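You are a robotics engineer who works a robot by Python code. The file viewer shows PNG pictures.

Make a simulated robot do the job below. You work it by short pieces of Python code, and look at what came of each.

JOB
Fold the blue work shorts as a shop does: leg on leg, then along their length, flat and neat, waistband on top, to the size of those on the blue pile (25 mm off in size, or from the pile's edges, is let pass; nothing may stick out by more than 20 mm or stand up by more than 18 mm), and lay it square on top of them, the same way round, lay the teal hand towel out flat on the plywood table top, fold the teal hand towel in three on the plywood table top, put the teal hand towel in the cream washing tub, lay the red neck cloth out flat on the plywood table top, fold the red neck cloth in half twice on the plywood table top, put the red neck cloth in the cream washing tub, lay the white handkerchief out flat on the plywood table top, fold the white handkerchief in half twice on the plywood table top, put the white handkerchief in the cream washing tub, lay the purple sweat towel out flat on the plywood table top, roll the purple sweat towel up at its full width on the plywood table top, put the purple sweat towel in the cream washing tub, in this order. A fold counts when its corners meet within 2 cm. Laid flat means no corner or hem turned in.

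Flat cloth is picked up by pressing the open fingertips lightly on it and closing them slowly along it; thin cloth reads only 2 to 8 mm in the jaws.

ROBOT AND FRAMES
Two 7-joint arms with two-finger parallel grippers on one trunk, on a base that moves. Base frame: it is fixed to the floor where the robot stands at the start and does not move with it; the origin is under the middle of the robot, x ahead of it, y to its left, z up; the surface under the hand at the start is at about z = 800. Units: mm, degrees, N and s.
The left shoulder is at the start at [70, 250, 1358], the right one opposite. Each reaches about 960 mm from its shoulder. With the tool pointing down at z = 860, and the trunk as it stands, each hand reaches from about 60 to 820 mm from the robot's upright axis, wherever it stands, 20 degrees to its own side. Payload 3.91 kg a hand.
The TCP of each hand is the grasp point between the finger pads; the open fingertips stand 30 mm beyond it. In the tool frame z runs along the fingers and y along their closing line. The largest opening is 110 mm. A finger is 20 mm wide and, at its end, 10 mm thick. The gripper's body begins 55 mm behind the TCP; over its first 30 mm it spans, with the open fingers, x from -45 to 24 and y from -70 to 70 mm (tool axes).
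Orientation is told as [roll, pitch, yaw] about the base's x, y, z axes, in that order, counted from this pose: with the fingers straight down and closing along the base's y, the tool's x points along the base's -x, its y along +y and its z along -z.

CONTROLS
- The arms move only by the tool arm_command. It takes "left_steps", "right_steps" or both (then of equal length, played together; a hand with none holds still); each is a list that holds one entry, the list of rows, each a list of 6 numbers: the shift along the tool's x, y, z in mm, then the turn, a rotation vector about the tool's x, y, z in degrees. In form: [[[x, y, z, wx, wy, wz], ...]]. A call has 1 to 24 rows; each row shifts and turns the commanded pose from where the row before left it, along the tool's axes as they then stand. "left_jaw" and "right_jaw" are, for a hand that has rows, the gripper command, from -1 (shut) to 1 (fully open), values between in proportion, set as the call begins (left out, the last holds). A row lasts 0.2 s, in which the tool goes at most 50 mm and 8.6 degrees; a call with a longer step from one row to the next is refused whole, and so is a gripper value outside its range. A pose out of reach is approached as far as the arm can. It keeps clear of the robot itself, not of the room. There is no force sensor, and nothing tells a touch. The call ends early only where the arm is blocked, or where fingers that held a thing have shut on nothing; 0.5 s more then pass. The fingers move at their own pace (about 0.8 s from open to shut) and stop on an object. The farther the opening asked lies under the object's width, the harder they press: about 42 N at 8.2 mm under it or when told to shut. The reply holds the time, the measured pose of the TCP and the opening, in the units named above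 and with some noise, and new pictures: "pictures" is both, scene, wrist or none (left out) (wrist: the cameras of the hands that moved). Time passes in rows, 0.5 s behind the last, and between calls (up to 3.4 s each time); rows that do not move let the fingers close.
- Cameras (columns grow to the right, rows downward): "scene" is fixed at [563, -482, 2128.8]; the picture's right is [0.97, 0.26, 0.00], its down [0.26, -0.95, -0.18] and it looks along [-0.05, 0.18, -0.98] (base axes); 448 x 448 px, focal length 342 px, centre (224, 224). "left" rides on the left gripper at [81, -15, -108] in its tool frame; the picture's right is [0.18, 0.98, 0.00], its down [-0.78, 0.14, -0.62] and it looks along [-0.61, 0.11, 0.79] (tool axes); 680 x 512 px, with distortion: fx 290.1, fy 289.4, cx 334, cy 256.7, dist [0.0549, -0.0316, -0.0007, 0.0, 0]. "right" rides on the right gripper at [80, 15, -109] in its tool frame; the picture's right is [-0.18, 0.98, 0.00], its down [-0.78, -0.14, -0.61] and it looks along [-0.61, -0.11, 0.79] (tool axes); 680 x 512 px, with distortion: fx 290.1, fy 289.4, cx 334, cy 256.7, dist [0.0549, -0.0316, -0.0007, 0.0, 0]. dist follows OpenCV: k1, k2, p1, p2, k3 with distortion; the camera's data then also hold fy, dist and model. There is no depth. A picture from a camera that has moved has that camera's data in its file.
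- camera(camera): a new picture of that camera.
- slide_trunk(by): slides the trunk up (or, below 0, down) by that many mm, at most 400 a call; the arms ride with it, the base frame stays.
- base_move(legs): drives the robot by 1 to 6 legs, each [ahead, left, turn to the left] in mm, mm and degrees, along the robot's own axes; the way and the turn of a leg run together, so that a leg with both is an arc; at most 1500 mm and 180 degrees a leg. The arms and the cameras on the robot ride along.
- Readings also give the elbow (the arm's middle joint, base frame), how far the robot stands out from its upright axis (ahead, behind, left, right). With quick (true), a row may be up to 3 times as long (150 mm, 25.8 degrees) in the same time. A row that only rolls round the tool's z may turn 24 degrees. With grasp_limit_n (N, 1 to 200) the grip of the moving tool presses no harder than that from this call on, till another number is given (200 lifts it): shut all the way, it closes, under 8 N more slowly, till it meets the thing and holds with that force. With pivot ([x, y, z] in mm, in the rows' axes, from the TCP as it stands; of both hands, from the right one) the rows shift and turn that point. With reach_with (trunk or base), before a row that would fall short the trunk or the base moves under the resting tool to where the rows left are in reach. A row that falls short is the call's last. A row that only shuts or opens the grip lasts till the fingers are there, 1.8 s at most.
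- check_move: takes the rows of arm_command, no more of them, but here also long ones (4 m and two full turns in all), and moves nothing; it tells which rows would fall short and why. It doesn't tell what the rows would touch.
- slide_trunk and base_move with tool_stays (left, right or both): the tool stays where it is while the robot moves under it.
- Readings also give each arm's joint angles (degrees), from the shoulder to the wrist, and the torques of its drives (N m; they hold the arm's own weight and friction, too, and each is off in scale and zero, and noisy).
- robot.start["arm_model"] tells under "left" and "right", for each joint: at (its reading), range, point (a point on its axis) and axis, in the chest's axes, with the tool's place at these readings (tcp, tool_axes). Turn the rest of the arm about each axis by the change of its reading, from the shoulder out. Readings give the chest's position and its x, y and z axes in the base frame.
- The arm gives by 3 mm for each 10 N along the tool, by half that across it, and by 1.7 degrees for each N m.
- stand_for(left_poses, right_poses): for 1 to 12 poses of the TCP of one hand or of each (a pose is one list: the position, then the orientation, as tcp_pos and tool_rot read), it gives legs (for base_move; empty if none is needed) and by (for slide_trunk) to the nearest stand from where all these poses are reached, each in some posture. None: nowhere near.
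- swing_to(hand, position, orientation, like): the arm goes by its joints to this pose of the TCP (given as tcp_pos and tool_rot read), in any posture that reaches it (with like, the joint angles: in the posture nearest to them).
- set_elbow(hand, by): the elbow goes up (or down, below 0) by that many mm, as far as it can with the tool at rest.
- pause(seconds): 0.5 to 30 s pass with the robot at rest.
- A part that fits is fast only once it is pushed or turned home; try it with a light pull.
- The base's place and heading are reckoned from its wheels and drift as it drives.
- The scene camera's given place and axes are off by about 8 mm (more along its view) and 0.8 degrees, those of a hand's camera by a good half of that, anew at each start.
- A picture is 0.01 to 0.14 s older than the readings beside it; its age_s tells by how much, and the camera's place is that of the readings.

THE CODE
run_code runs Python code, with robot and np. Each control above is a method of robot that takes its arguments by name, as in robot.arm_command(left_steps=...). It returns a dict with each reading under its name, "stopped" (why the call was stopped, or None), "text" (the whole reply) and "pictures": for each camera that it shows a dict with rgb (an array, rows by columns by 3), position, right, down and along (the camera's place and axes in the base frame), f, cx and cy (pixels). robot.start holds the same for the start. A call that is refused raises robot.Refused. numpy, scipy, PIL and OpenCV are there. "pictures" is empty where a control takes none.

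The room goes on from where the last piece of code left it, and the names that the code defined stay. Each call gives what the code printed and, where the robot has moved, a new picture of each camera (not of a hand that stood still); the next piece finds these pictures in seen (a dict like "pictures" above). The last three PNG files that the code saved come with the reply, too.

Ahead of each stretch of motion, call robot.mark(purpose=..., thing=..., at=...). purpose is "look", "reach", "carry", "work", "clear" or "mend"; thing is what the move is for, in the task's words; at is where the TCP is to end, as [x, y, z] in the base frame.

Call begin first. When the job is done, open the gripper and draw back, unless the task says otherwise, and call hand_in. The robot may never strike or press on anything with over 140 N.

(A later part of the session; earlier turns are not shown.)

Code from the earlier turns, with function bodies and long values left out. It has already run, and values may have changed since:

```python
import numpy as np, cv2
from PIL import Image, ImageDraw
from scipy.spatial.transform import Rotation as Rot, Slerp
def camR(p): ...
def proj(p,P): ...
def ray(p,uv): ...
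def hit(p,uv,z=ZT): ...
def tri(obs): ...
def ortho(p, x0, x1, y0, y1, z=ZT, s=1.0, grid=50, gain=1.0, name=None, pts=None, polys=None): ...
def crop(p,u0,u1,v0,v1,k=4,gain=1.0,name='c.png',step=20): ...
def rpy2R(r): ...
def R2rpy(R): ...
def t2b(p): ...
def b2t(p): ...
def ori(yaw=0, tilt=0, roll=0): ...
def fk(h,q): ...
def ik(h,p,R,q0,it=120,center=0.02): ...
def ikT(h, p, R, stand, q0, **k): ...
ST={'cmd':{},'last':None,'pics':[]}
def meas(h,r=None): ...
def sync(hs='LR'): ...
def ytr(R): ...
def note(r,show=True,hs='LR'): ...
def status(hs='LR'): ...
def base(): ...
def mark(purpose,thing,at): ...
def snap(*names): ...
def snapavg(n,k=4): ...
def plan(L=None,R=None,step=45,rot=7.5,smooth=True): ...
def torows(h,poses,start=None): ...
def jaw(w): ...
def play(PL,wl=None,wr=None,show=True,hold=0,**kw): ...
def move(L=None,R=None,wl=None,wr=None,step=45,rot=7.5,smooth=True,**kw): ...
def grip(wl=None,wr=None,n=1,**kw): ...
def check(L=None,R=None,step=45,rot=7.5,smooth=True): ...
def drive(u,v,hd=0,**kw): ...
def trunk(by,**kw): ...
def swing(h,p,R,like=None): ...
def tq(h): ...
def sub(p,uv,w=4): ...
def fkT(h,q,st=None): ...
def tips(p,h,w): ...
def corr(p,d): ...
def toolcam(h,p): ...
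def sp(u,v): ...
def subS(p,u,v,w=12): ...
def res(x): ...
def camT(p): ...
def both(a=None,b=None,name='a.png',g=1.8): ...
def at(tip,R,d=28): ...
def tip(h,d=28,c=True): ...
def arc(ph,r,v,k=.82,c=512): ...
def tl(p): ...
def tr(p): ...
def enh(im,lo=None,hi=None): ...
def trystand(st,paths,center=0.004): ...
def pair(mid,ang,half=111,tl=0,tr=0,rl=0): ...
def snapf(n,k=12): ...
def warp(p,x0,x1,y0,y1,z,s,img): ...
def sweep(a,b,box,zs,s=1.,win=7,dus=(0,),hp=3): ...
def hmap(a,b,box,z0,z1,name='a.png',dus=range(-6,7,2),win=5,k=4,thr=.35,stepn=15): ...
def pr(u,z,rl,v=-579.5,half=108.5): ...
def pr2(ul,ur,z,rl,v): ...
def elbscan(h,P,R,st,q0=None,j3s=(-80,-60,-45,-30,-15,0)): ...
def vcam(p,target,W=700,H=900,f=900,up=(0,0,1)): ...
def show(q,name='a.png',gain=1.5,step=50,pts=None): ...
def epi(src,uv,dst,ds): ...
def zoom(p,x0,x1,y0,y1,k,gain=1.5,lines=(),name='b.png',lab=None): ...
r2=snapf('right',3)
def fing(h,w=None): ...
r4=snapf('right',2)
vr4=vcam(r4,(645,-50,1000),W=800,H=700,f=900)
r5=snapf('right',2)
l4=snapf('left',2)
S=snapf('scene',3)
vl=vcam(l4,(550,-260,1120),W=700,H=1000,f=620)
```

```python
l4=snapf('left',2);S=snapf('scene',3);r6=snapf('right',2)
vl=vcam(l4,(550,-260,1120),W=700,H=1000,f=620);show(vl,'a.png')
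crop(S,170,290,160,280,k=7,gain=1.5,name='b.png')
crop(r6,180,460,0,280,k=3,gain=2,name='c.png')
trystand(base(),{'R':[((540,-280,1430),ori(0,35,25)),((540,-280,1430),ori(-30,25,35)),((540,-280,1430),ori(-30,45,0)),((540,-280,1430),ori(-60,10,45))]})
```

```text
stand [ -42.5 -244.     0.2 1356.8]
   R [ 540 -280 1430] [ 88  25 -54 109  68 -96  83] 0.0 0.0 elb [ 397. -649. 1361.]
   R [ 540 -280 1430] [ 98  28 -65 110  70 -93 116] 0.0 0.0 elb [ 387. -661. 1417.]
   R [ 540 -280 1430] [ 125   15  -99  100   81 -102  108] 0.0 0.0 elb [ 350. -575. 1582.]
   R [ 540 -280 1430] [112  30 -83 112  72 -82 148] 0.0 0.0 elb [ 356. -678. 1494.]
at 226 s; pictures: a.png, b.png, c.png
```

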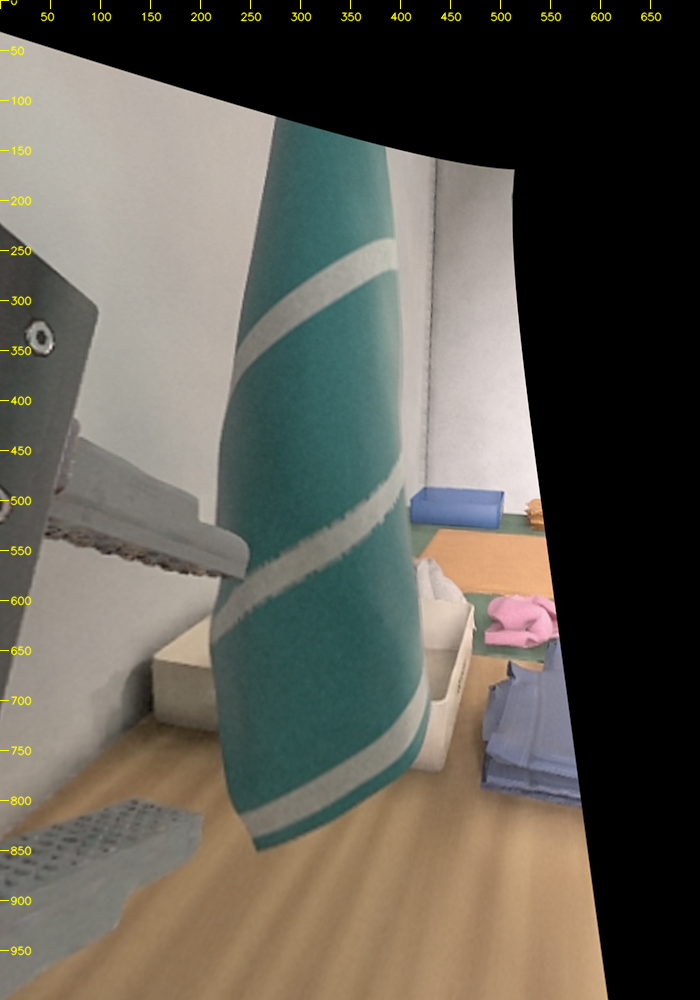

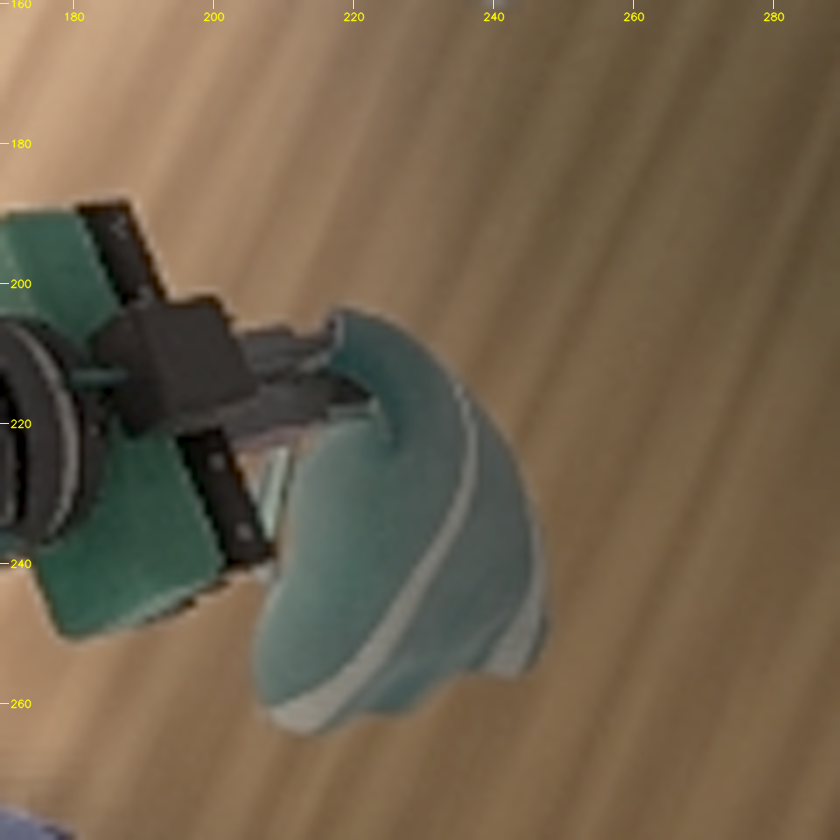

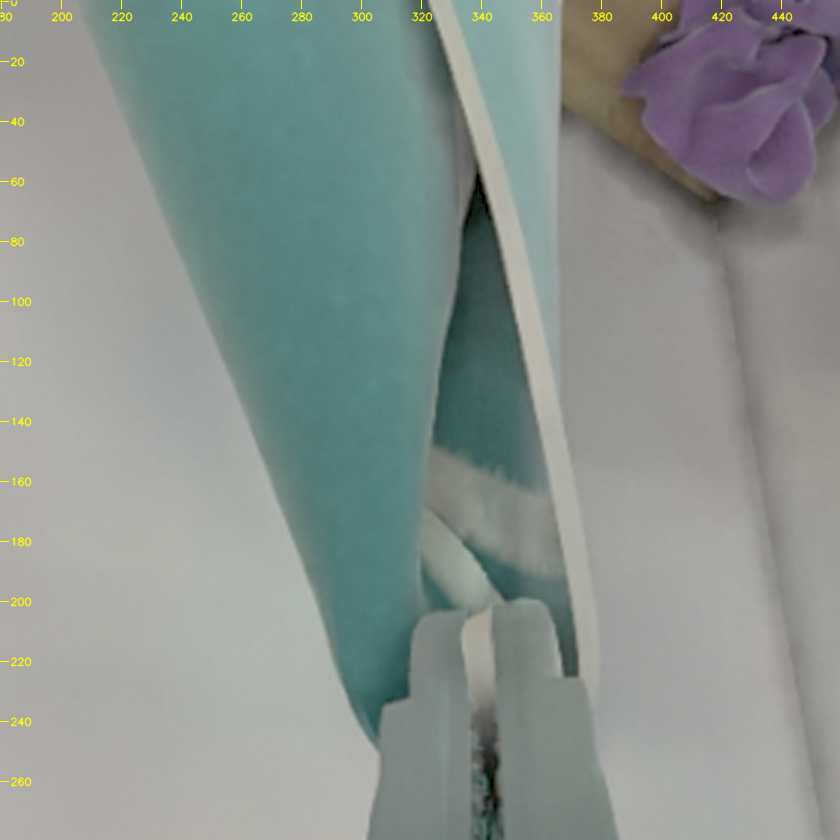

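```python
def rz(R,a): return R@Rot.from_euler('z',a,degrees=True).as_matrix()
p,R=ST['cmd']['R']
mark('work','teal hand towel',p)
play({'R':[(p,rz(R,a)) for a in (6,18,34,52,70,88,104,118,128,132)]})
note(robot.pause(seconds=1.0),False)
l5=snapf('left',1);S=snapf('scene',2)
vl=vcam(l5,(550,-260,1120),W=800,H=1000,f=620);show(vl,'a.png')
crop(S,170,290,160,280,k=7,gain=1.5,name='b.png')
```

```text
R t 228.0 [ 539.3 -281.3 1430.5] [-96.9 -33.8  31.6] err [-0.7 -1.3  0.5] 0.1 w 2.9 q [  75   16  -34  109   63 -104  156] elb [ 403. -599. 1271.]
at 229 s; pictures: scene, right, a.png, b.png
```

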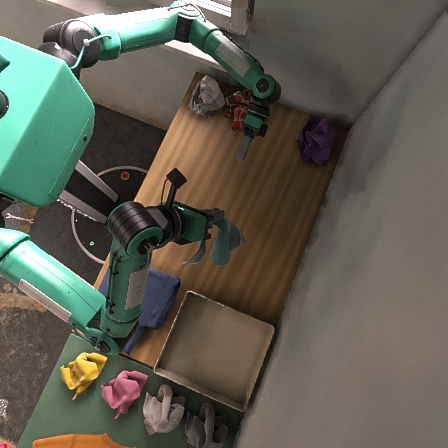

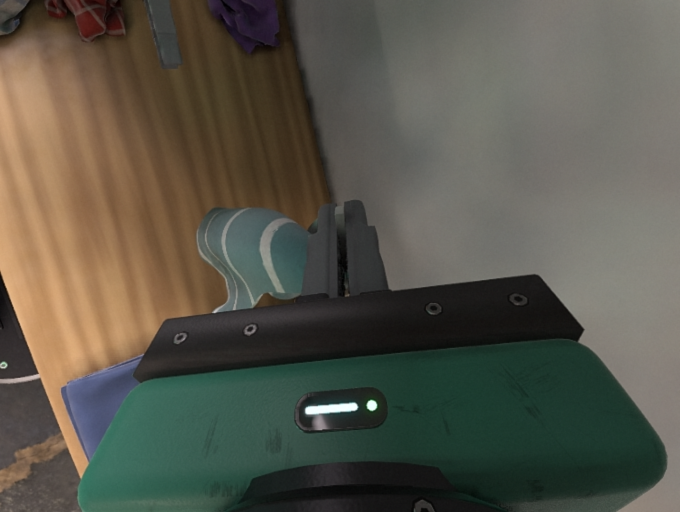

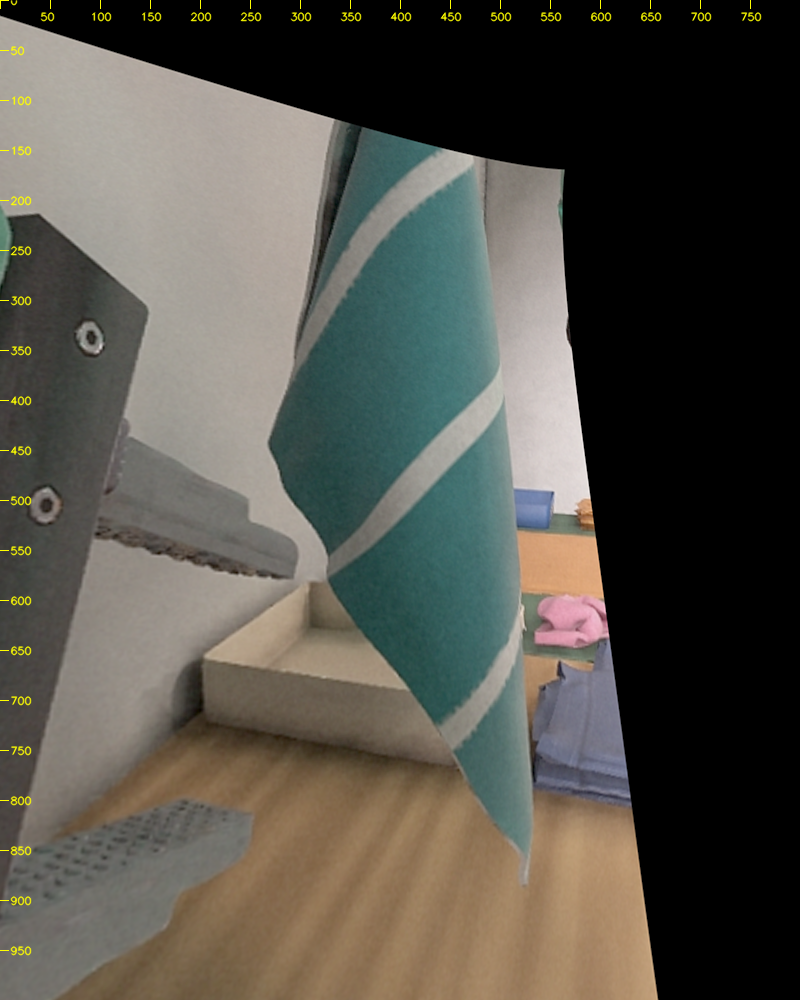

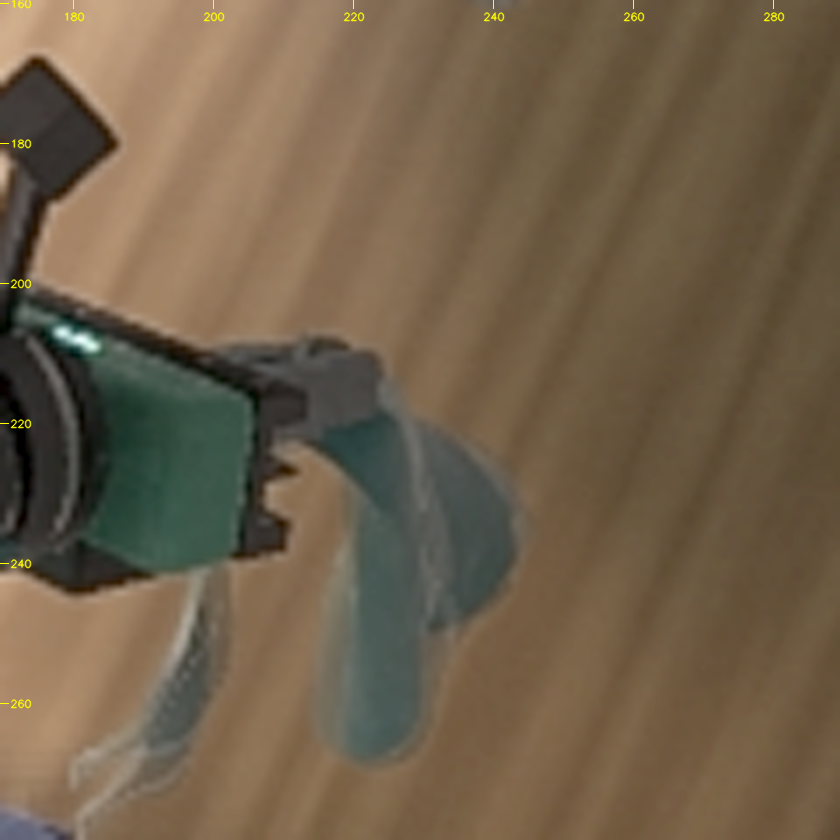

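```python
b=base()
for cz in (1356,1456):
  st=(b[0],b[1],b[2],cz)
  trystand(st,{'R':[((560,-280,1430),ori(-40,0,40)),((560,-280,1430),ori(20,30,0)),((560,-280,1430),ori(80,-10,-35)),((560,-280,1430),ori(80,-20,-45)),((560,-330,1430),ori(80,-25,-40))],
               'L':[((540,-30,960),ori(-90,85,0))]})
print(robot.start['text'][:1500])
```

```text
stand (np.float64(-42.51052790084178), np.float64(-244.0365034530526), np.float64(0.1999999999999993), 1356)
   R [ 560 -280 1430] [ 87  26 -52 102  79 -90 111] 0.0 0.0 elb [ 394. -656. 1352.]
   R [ 560 -280 1430] [107  26 -75  98  84 -92  53] 0.0 0.0 elb [ 380. -649. 1469.]
   R [ 560 -280 1430] [124  16 -98  94  87 -98  -3] 0.0 0.0 elb [ 353. -583. 1573.]
   R [ 560 -280 1430] [ 130   10 -108   95   85  -99    4] 0.0 0.0 elb [ 334. -543. 1610.]
   R [ 560 -330 1430] [ 132   14 -112   95   90 -100   -1] 0.0 0.0 elb [ 323. -569. 1617.]
   L [540 -30 960] [ 21  27 -19  69 117 -84 -95] 0.0 0.0 elb [ 174.  185. 1030.]
stand (np.float64(-42.51052790084178), np.float64(-244.0365034530526), np.float64(0.1999999999999993), 1456)
   R [ 560 -280 1430] [ 74  28 -51 108  70 -86 110] 0.0 0.0 elb [ 379. -666. 1373.]
   R [ 560 -280 1430] [ 96  28 -76 106  74 -89  57] 0.0 0.0 elb [ 389. -661. 1498.]
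   R [ 560 -280 1430] [ 115   17 -100  101   79  -95    4] 0.0 0.0 elb [ 382. -589. 1617.]
   R [ 560 -280 1430] [ 122   10 -111  100   78  -97   13] 0.0 0.0 elb [ 370. -541. 1660.]
   R [ 560 -330 1430] [ 124   14 -114  101   83  -98    8] 0.0 0.0 elb [ 359. -570. 1670.]
   L [540 -30 960] [  25   22  -21   48  115  -88 -111] 0.0 0.0 elb [ 201.  148. 1125.]
t: 0.0
left_tcp_pos: [663.7, 246.2, 1002.1]
left_tool_rot: [0.2, 0.0, 0.4]
left_width: 110.1
left_joint angles: [36.5, 7.7, -10.3, 81.2, 13.5, -115.7, 10.2]
left_joint torques: [20.41, 1.95, 2.78, 7.35, -0.13, -0.15, 0.08]
left_elbow: [322.1, 299.9, 1050.9]
right_tcp_pos: [401.5, -146.7, 1141.3]
right_tool_rot: [0.0, -0.4, -0.4]
right_width: 110.1
right_joint angles: [73.5, 43.4, -77.0, 133.4, -98.2, 99.2, -91.7]
right_joint torques: [25.35, 1.5, 6.51, 0.09, -0.08, -0.16, -0.12]
right_elbow: [362.8, -511.0, 1276.0]
trunk travel left (down, up): [-793.0, 147.0]
robot x, y, heading: [0.7, 0.3, -0.1]
stands out: [710.0, 290.0, 360.0, 590.0]
chest position: [5.2, -0.5, 1357.7]
chest axes: [[1.0, 0.0, -0.0038], [0.0, 1.0, 0.0004], [0.0038, -0.0004, 1.0]]
at 229 s; pictures: none, as the robot has not moved
```

```python
wp=[((548,-290,1430),ori(-40,0,40)),((555,-300,1430),ori(20,20,5)),((560,-310,1430),ori(80,-10,-38))]
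r=check(R=wp,rot=8.4)
if 'short' not in r['text'] or 'No row' in r['text'] or 'no row' in r['text']:
    move(R=wp,rot=8.4)
    note(robot.pause(seconds=1.5),False)
    l5=snapf('left',1);S=snapf('scene',2)
    vl=vcam(l5,(550,-290,1090),W=800,H=1000,f=650);show(vl,'a.png')
    crop(S,170,290,170,290,k=7,gain=1.5,name='b.png')
```

```text
22 rows: every row is in reach
R t 237.7 [ 558.4 -311.  1430.1] [ 79.8 -10.2 -38.1] err [-1.6 -1.   0.1] 0.3 w 2.9 q [ 120   21  -93   99   80 -102   -3] elb [ 356. -618. 1547.]
at 240 s; pictures: scene, right, a.png, b.png
```

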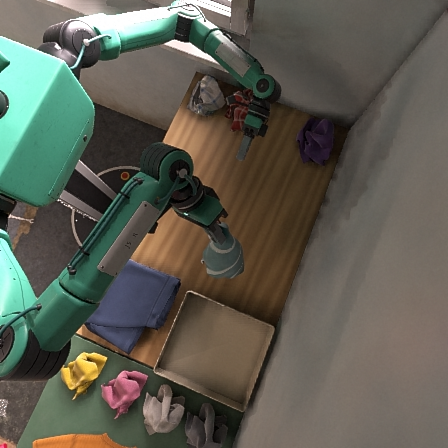

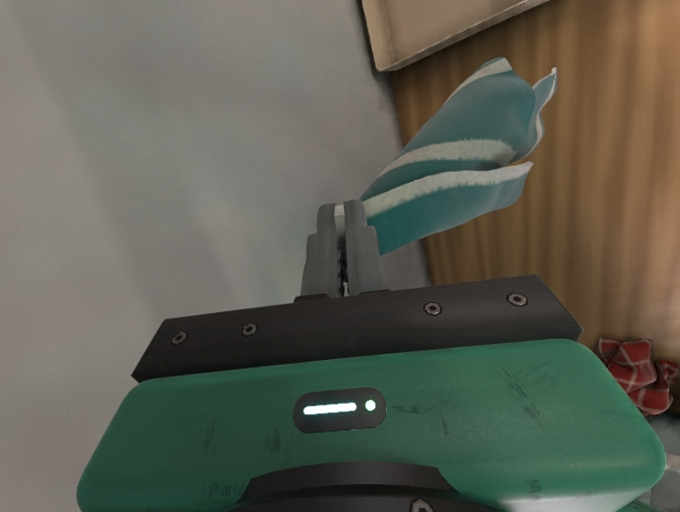

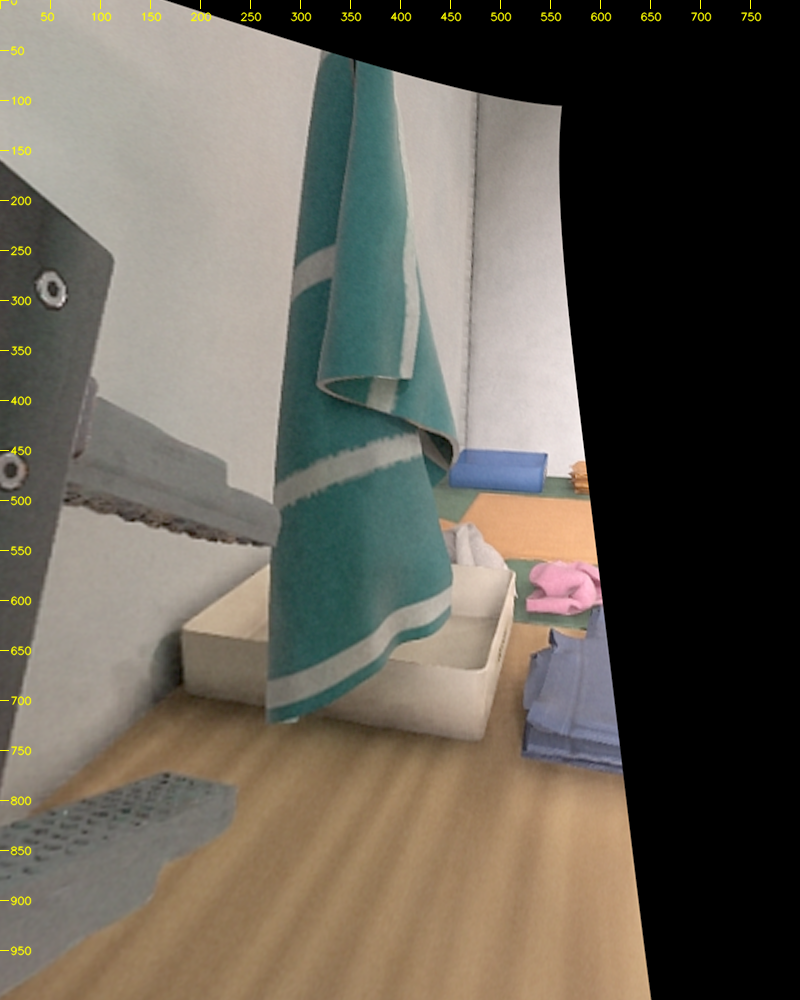

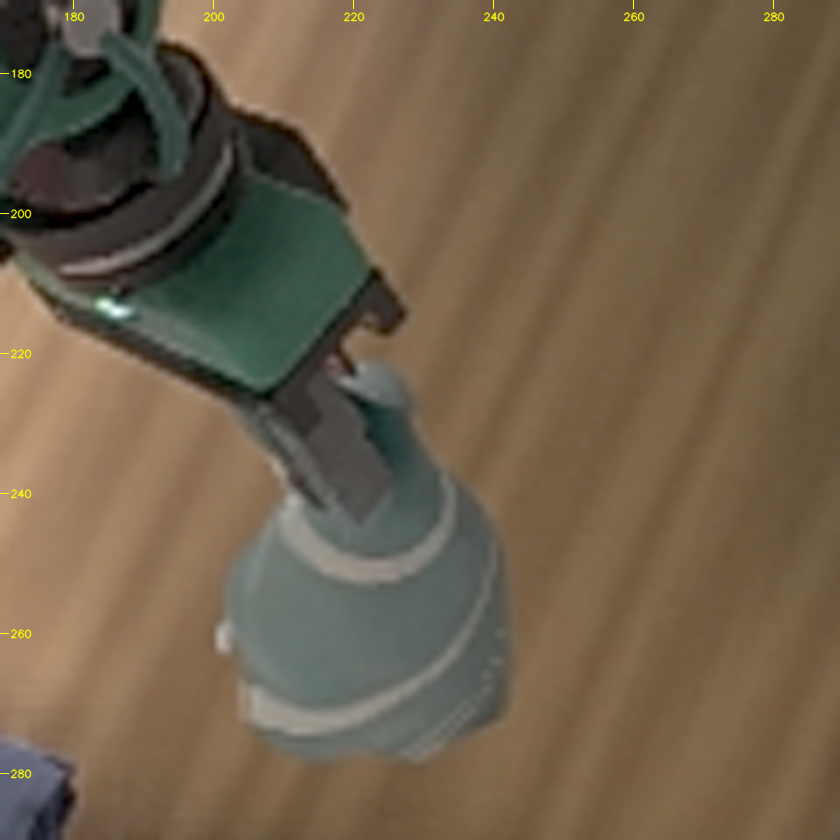

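```python
l5=snapf('left',1);r7=snapf('right',1)
vl=vcam(l5,(520,-290,1120),W=800,H=800,f=1400);show(vl,'a.png')
vr=vcam(r7,(530,-300,1100),W=800,H=800,f=1100,up=(1,0,0));show(vr,'b.png')
```

```text
at 243 s; pictures: a.png, b.png
```

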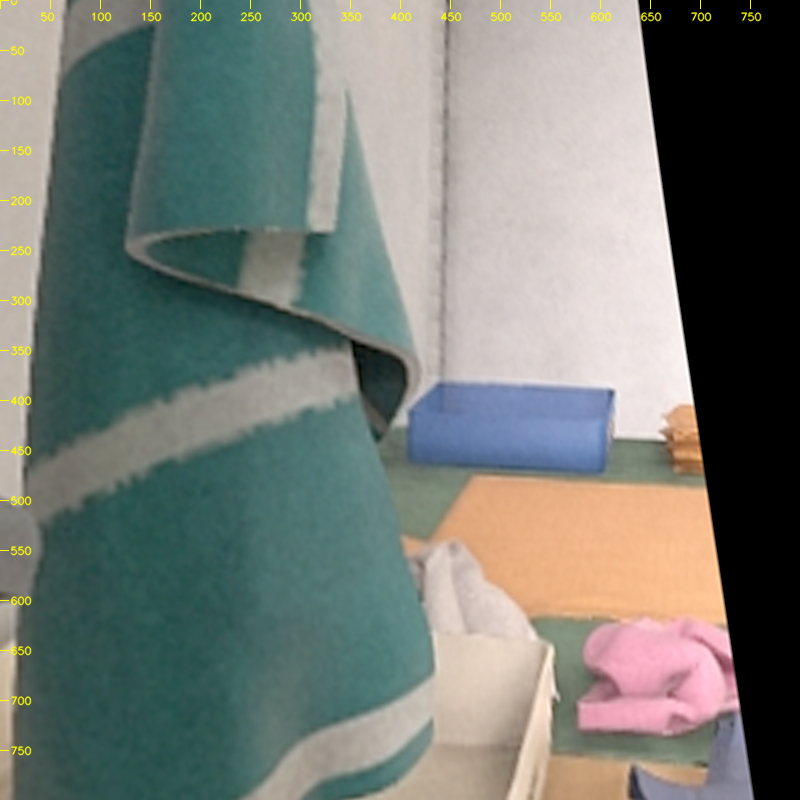

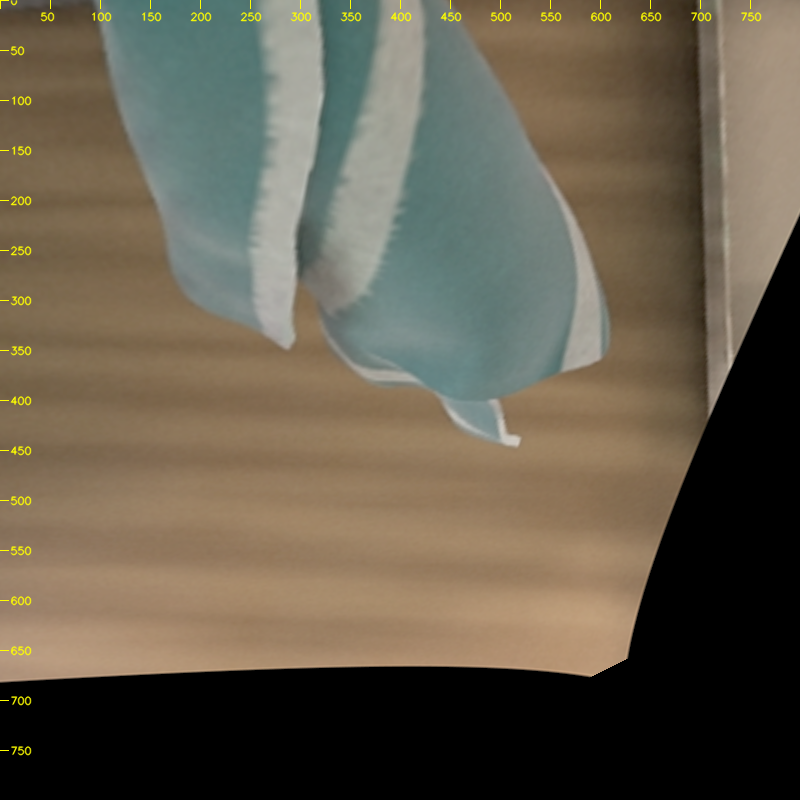

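```python
D,e=tri([(vl,(333,232)),(vr,(290,349))]);print(D,e, 'dist to R tip',np.linalg.norm(D-tip('R')))
ds=np.arange(300,520,10)
uvs=[(333,232),(250,229),(170,234),(127,247),(180,279),(250,297),(330,322),(415,365),(340,100)]
im=show(vr,None)
for j,uv in enumerate(uvs):
    for t,P in zip(ds,epi(vl,uv,vr,ds)):
        x,y=proj(vr,P);cv2.circle(im,(int(x),int(y)),2,(255,0,0),-1)
        if t%40==0: cv2.putText(im,'%d:%d'%(j,t),(int(x),int(y)-3),0,.3,(255,255,0),1,cv2.LINE_AA)
Image.fromarray(cv2.resize(im[100:480,80:640],None,fx=2,fy=2)).save('a.png')
print(vl['position'],vr['position'])
```

```text
[ 536.2 -272.4 1170.2] [0.9, 0.9] dist to R tip 245.56020577937835
[ 438.1  106.9 1193.4] [ 463.9 -356.4 1523.6]
at 243 s; pictures: a.png
```

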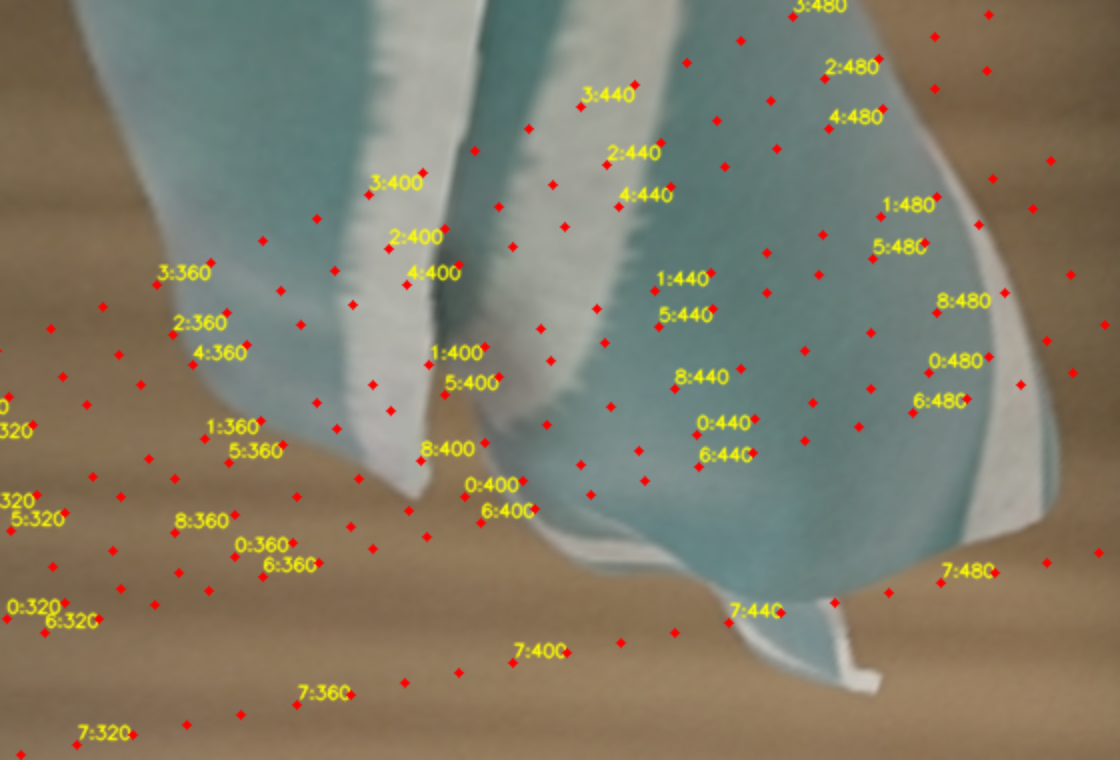

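```python
mark('work','teal hand towel',(600,-290,1430))
move(R=[((600,-290,1430),ori(160,-47,0))],rot=8.4)
note(robot.pause(seconds=1.5),False)
l5=snapf('left',1);S=snapf('scene',2);r7=snapf('right',1)
vl=vcam(l5,(590,-290,1090),W=800,H=1000,f=650);show(vl,'a.png')
vr=vcam(r7,(590,-290,1100),W=800,H=800,f=800,up=(1,0,0));show(vr,'b.png')
```

```text
R t 246.5 [ 598.7 -291.1 1429.3] [159.9 -47.   -0. ] err [-1.3 -1.1 -0.7] 0.1 w 2.9 q [ 123   18 -100   96   74  -92  -85] elb [ 350. -598. 1566.]
at 248 s; pictures: scene, right, a.png, b.png
```

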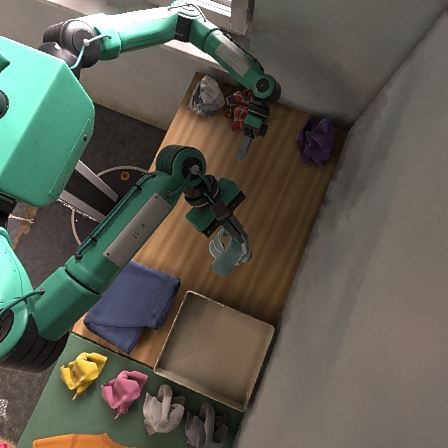

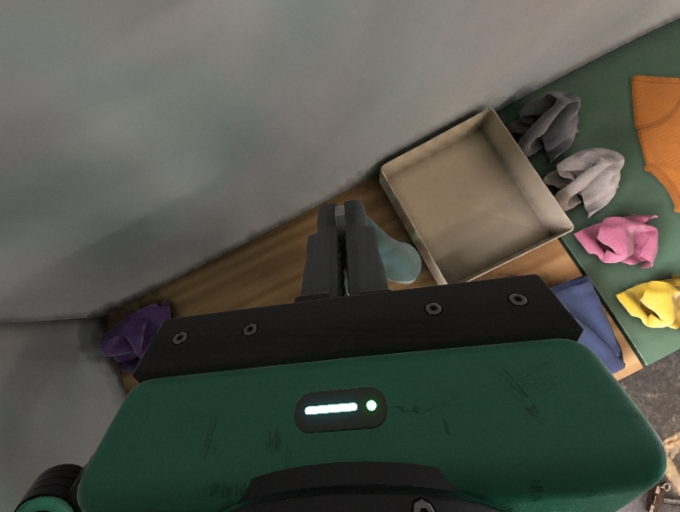

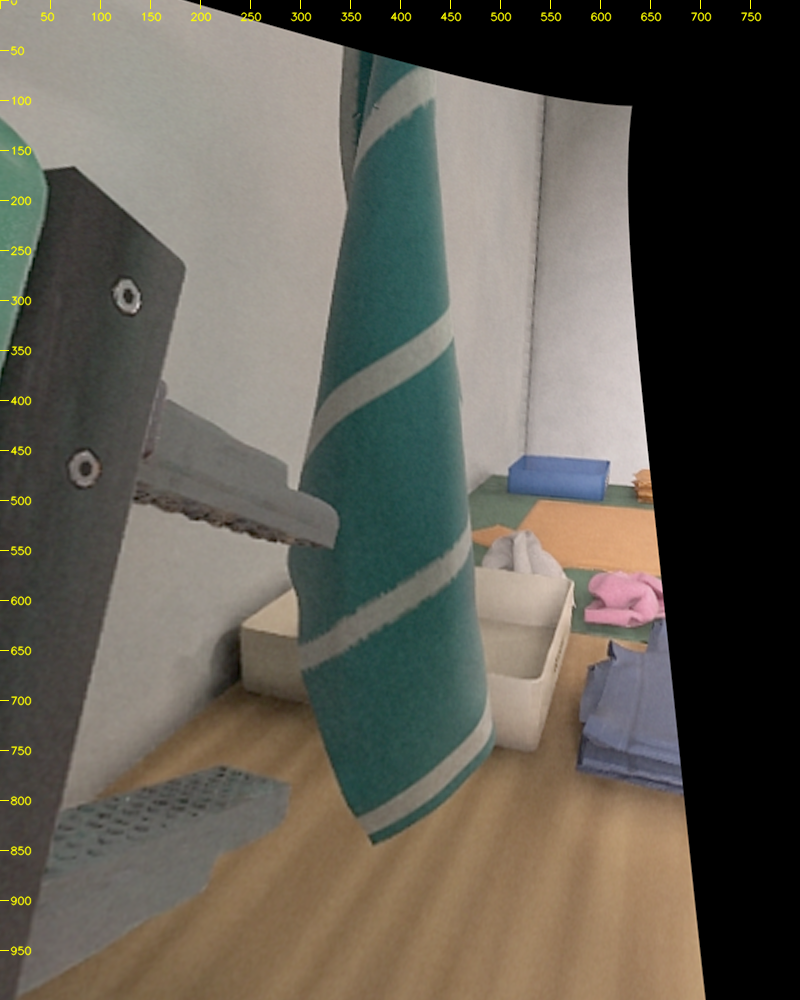

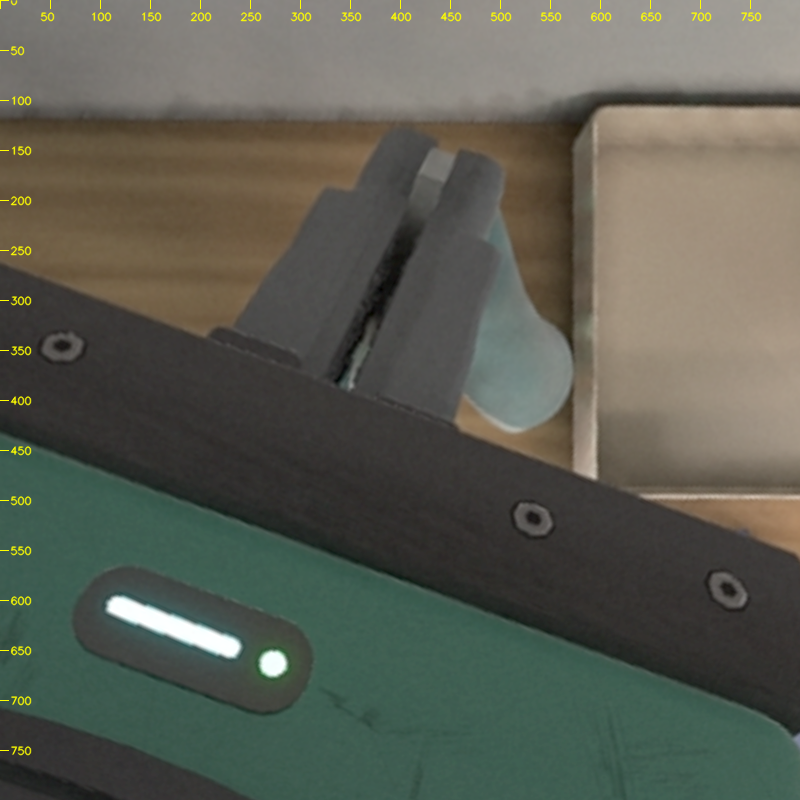

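```python
S=snapf('scene',4)
crop(S,190,270,205,285,k=11,gain=1.5,name='b.png')
```

```text
at 252 s; pictures: b.png
```

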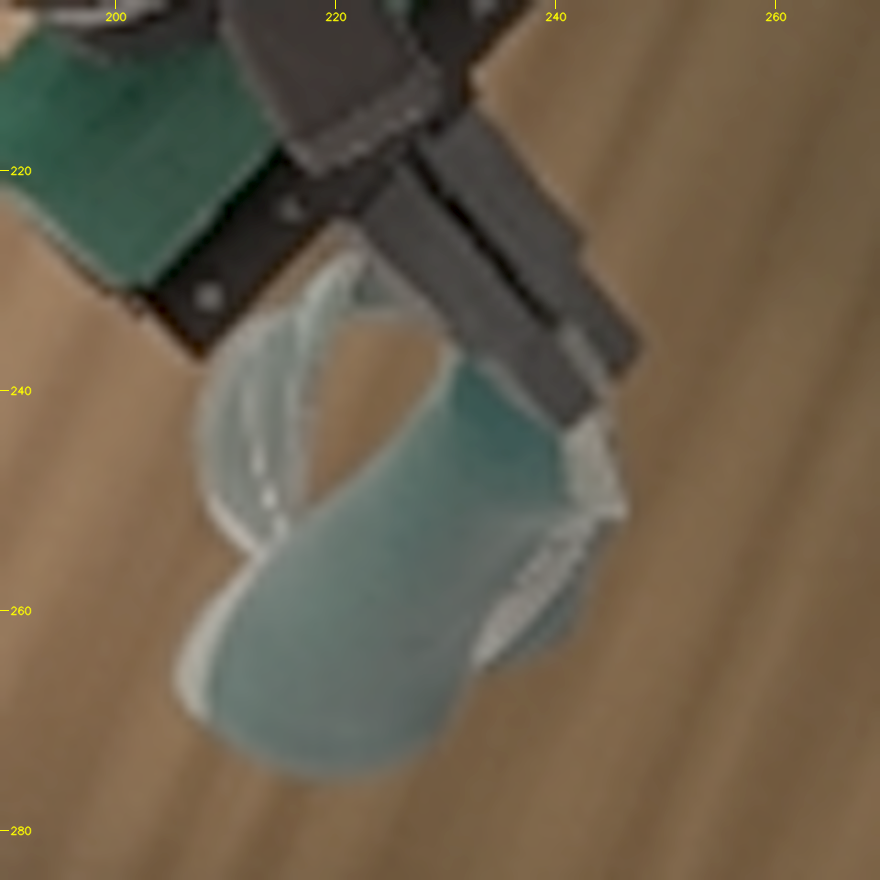

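```python
wr=[((700,0,1390),ori(180,-50,0)),((650,-72,1270),ori(180,-45,0)),((540,-230,1060),ori(180,-35,10)),((430,-380,900),ori(170,-15,20))]
wl=[((420,120,1080),ori(0,0,-35)),None,None,None]
trystand(base(),{'R':wr,'L':wl[:1]})
r=check(L=wl,R=wr,rot=8.4)
```

```text
stand [ -42.5 -244.     0.2 1355.7]
   R [ 700    0 1390] [ 108  -23  -94   40   64  -74 -113] 0.0 0.0 elb [ 371. -319. 1467.]
   R [ 650  -72 1270] [100  -6 -97  72  58 -78 -96] 0.0 0.0 elb [ 417. -428. 1426.]
   R [ 540 -230 1060] [  86   12 -108  102   48  -85  -84] 0.0 0.0 elb [ 423. -555. 1327.]
   R [ 430 -380  900] [  70   25 -112  106   51  -89  -81] 0.0 0.0 elb [ 373. -647. 1224.]
   L [ 420  120 1080] [ 28  76 -39 111 107 -70  22] 0.0 0.0 elb [  89.  393. 1270.]
23 rows: every row is in reach
at 256 s; pictures: scene
```

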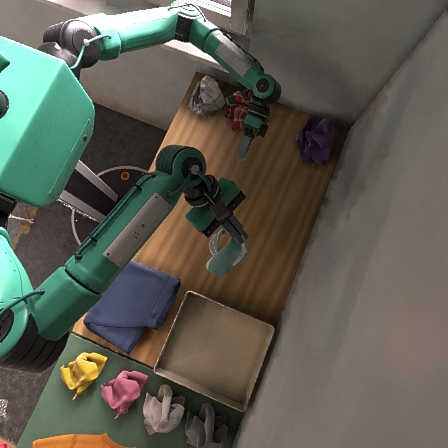

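```python
wl=[((520,110,1020),ori(0,0,-15))]
trystand(base(),{'L':wl})
mark('work','teal hand towel',(700,0,1390))
move(L=wl,R=wr[:1],rot=8.4,step=38)
S1_=snapf('scene',1)
crop(S1_,240,340,130,230,k=9,gain=1.5,name='b.png')
```

```text
stand [ -42.5 -244.     0.2 1355.7]
   L [ 520  110 1020] [ 49  59 -58  97  83 -80  31] 0.0 0.0 elb [ 199.  343. 1222.]
L t 259.2 [ 518.8  111.1 1019.6] [ -0.    0.1 -15.2] err [-1.2  1.1 -0.4] 0.2 w 55.0 q [ 45  59 -52  99  81 -82  31] elb [ 190.  339. 1211.]
R t 259.2 [ 698.7    0.2 1390.5] [179.8 -49.9   0.1] err [-1.3  0.2  0.5] 0.2 w 2.9 q [ 109  -22  -94   41   64  -74 -112] elb [ 369. -325. 1472.]
at 259 s; pictures: scene, right, left, b.png
```

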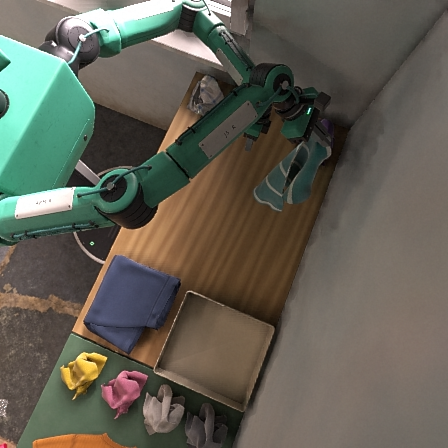

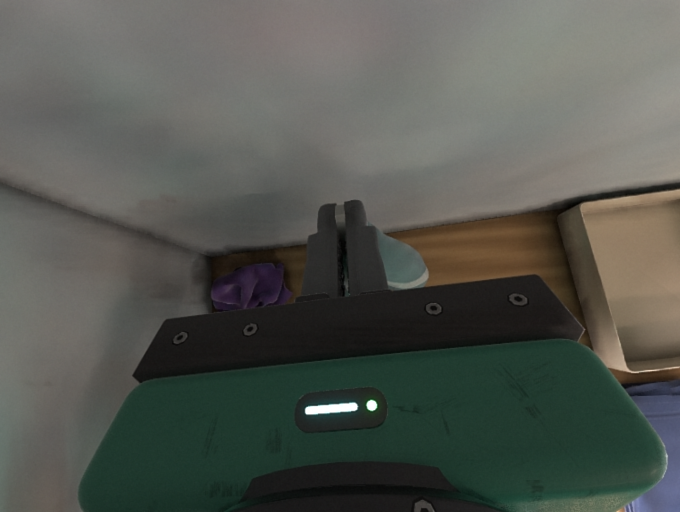

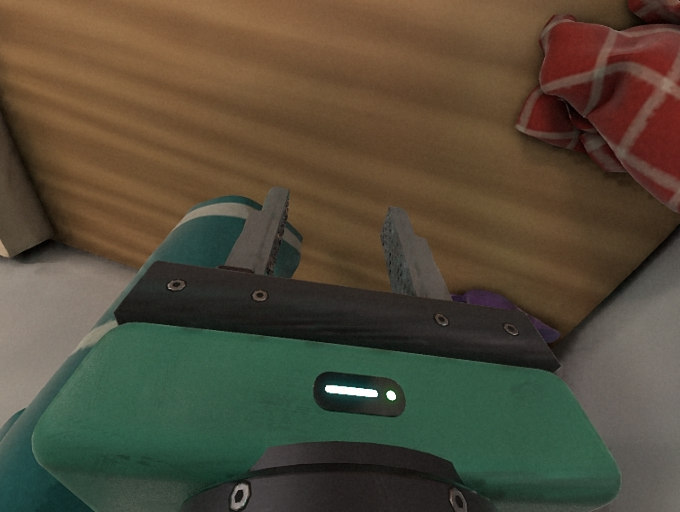

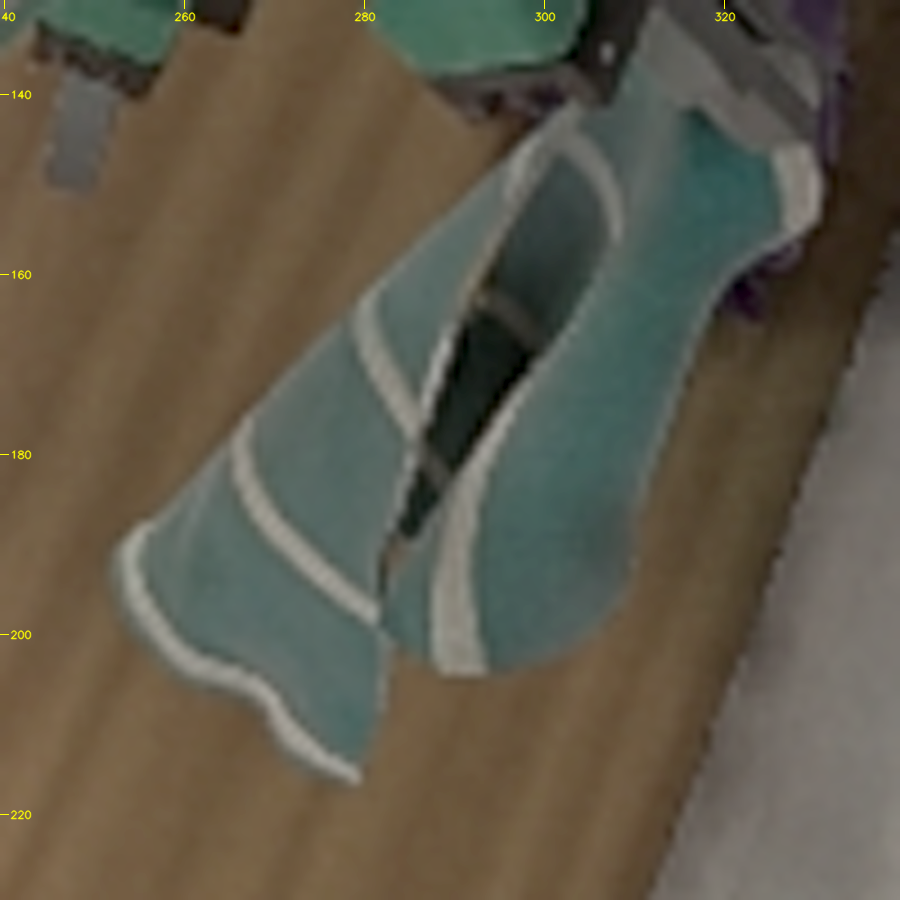

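```python
mark('work','teal hand towel',(420,-370,920))
move(R=[((655,-65,1285),ori(180,-45,0)),((540,-220,1080),ori(160,-30,5)),((420,-370,920),ori(120,-10,10))],rot=8.4,step=38)
S=snapf('scene',4);l6=snapf('left',3);r8=snapf('right',2)
ortho(S,300,860,-460,200,z=805,s=1.5,gain=1.4,name='a.png')
```

```text
R t 263.6 [ 418.1 -368.6  919.3] [120.1 -10.1  10. ] err [-1.9  1.4 -0.7] 0.2 w 2.9 q [  72   28 -107  105   68  -84  -38] elb [ 367. -667. 1237.]
at 264 s; pictures: scene, right, a.png
```

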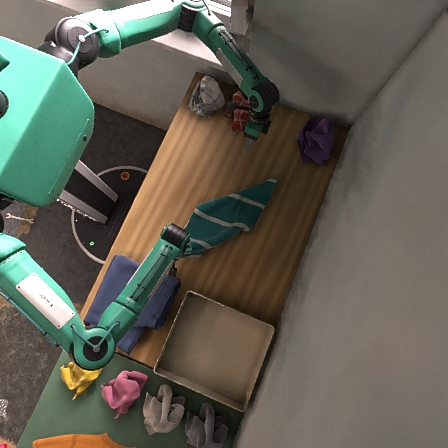

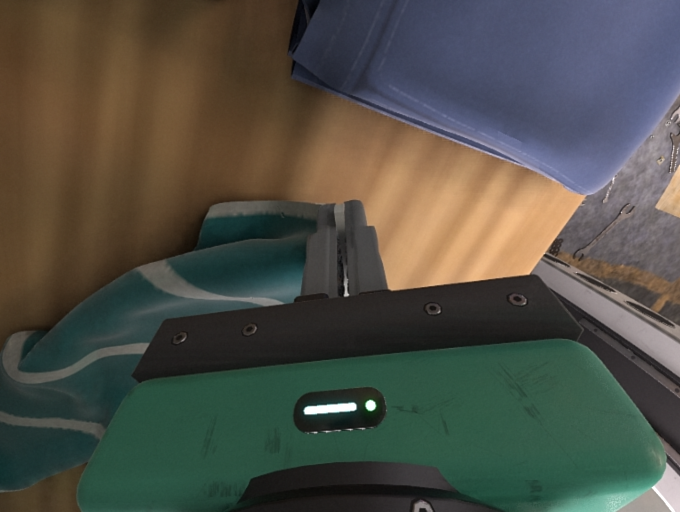

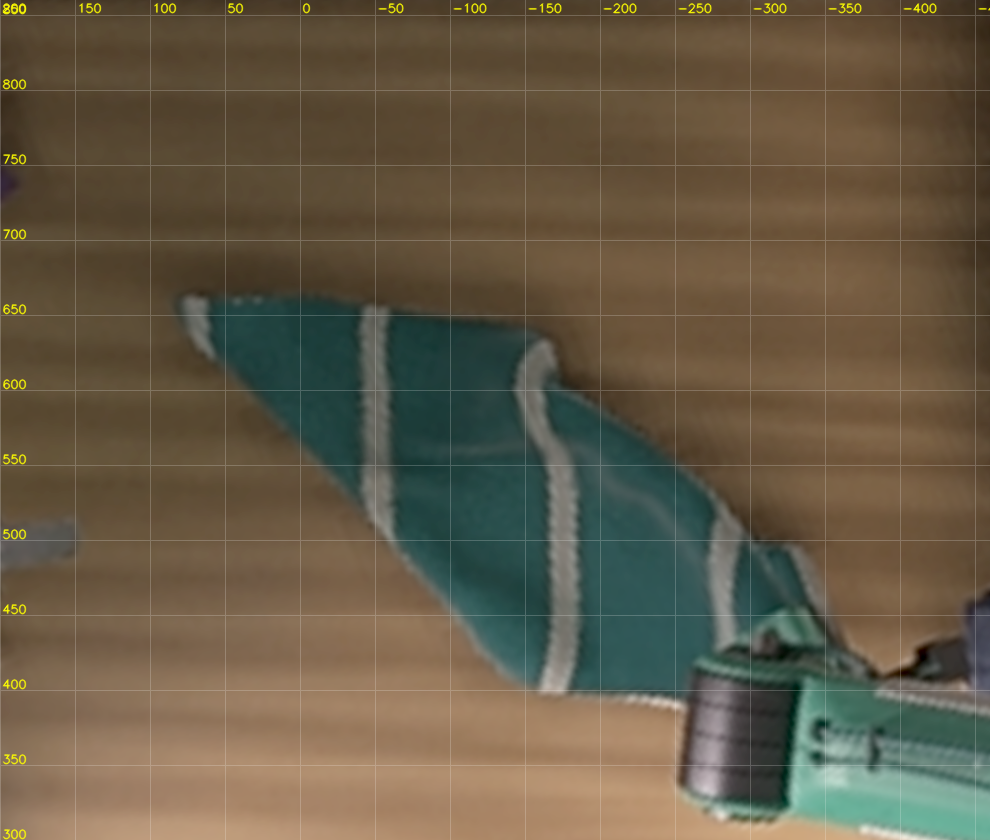

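```python
crop(r2,380,500,30,200,k=5,gain=1.3,name='a.png');crop(S,200,290,0,100,k=8,gain=1.3,name='b.png')
ortho(l6,450,800,-250,200,z=805,s=2,gain=1.6,name='c.png')
```

```text
at 264 s; pictures: a.png, b.png, c.png
```

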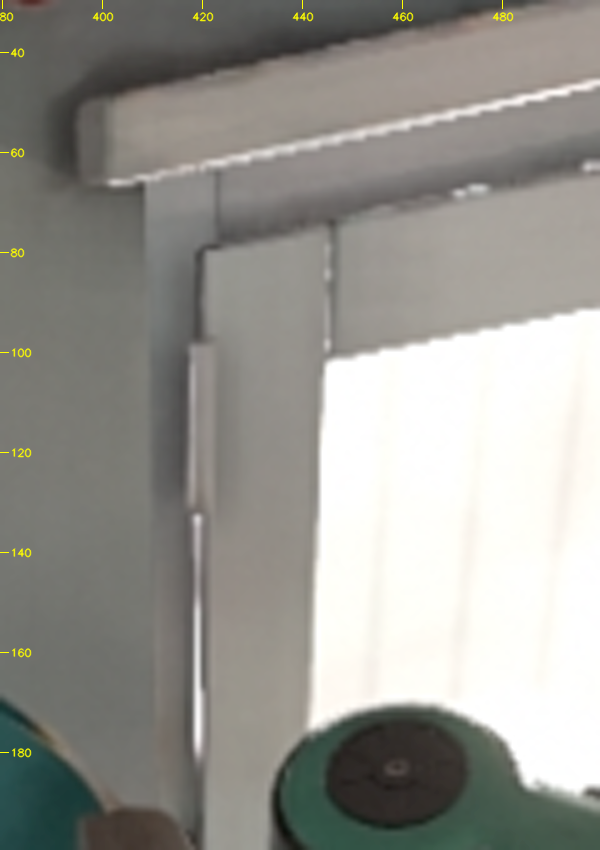

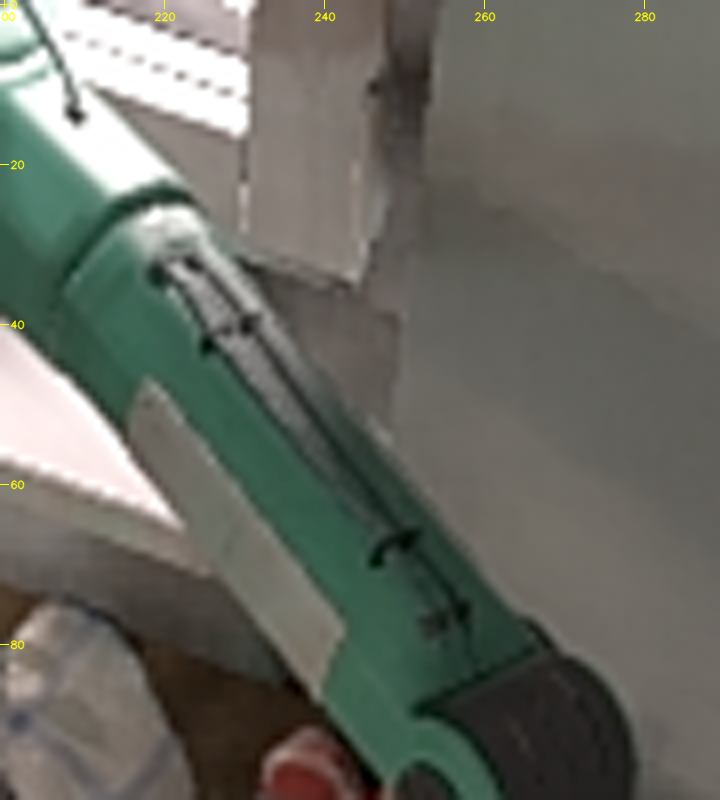

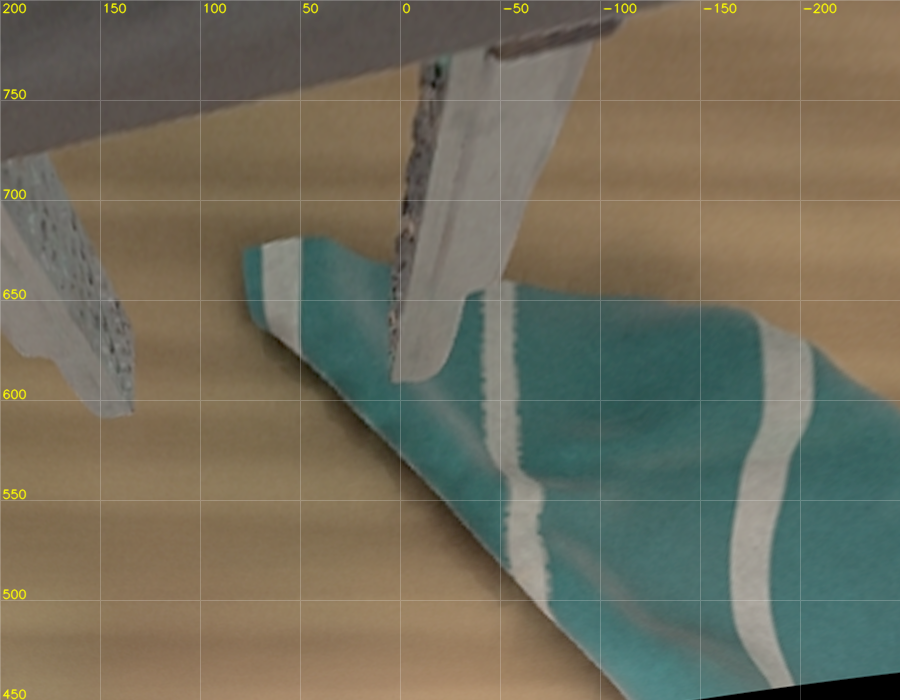

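```python
print(tri([(r2,(444.5,101)),(S,(230,16.5))]),tri([(r2,(420,79)),(S,(244,35))]))
mark('reach','teal hand towel',(648,46,832))
move(L=[at((630,55,900),ori()),at((648,46,840),ori()),at((648,46,804),ori())],wl=44,step=[45,40,18])
lp=snapf('left',1)
grip(wl=0,grasp_limit_n=40)
lq=snapf('left',1)
Image.fromarray(np.hstack([crop(p,200,480,60,310,k=2.5 and 2,gain=1.8,name=None) for p in (lp,lq)])).save('a.png')
```

```text
(array([ 282.7,  493.2, 1071.2]), [5.2, 5.2]) (array([ 344. ,  489. , 1011.5]), [6.0, 6.0])
L t 265.9 [647.5  45.5 838.6] [-0.   0.2 -0.4] err [-0.5 -0.5  6.6] 0.4 w 43.8 q [ 51  28 -65  55  60 -74  24] elb [ 314.  175. 1137.]
L t 267.2 [648.6  43.1 838.4] [-0.4  0.2 -0.8] err [ 0.6 -2.9  6.4] 0.9 w 6.1 q [ 51  28 -65  55  60 -74  24] elb [ 314.  175. 1136.]
at 267 s; pictures: scene, left, a.png
```

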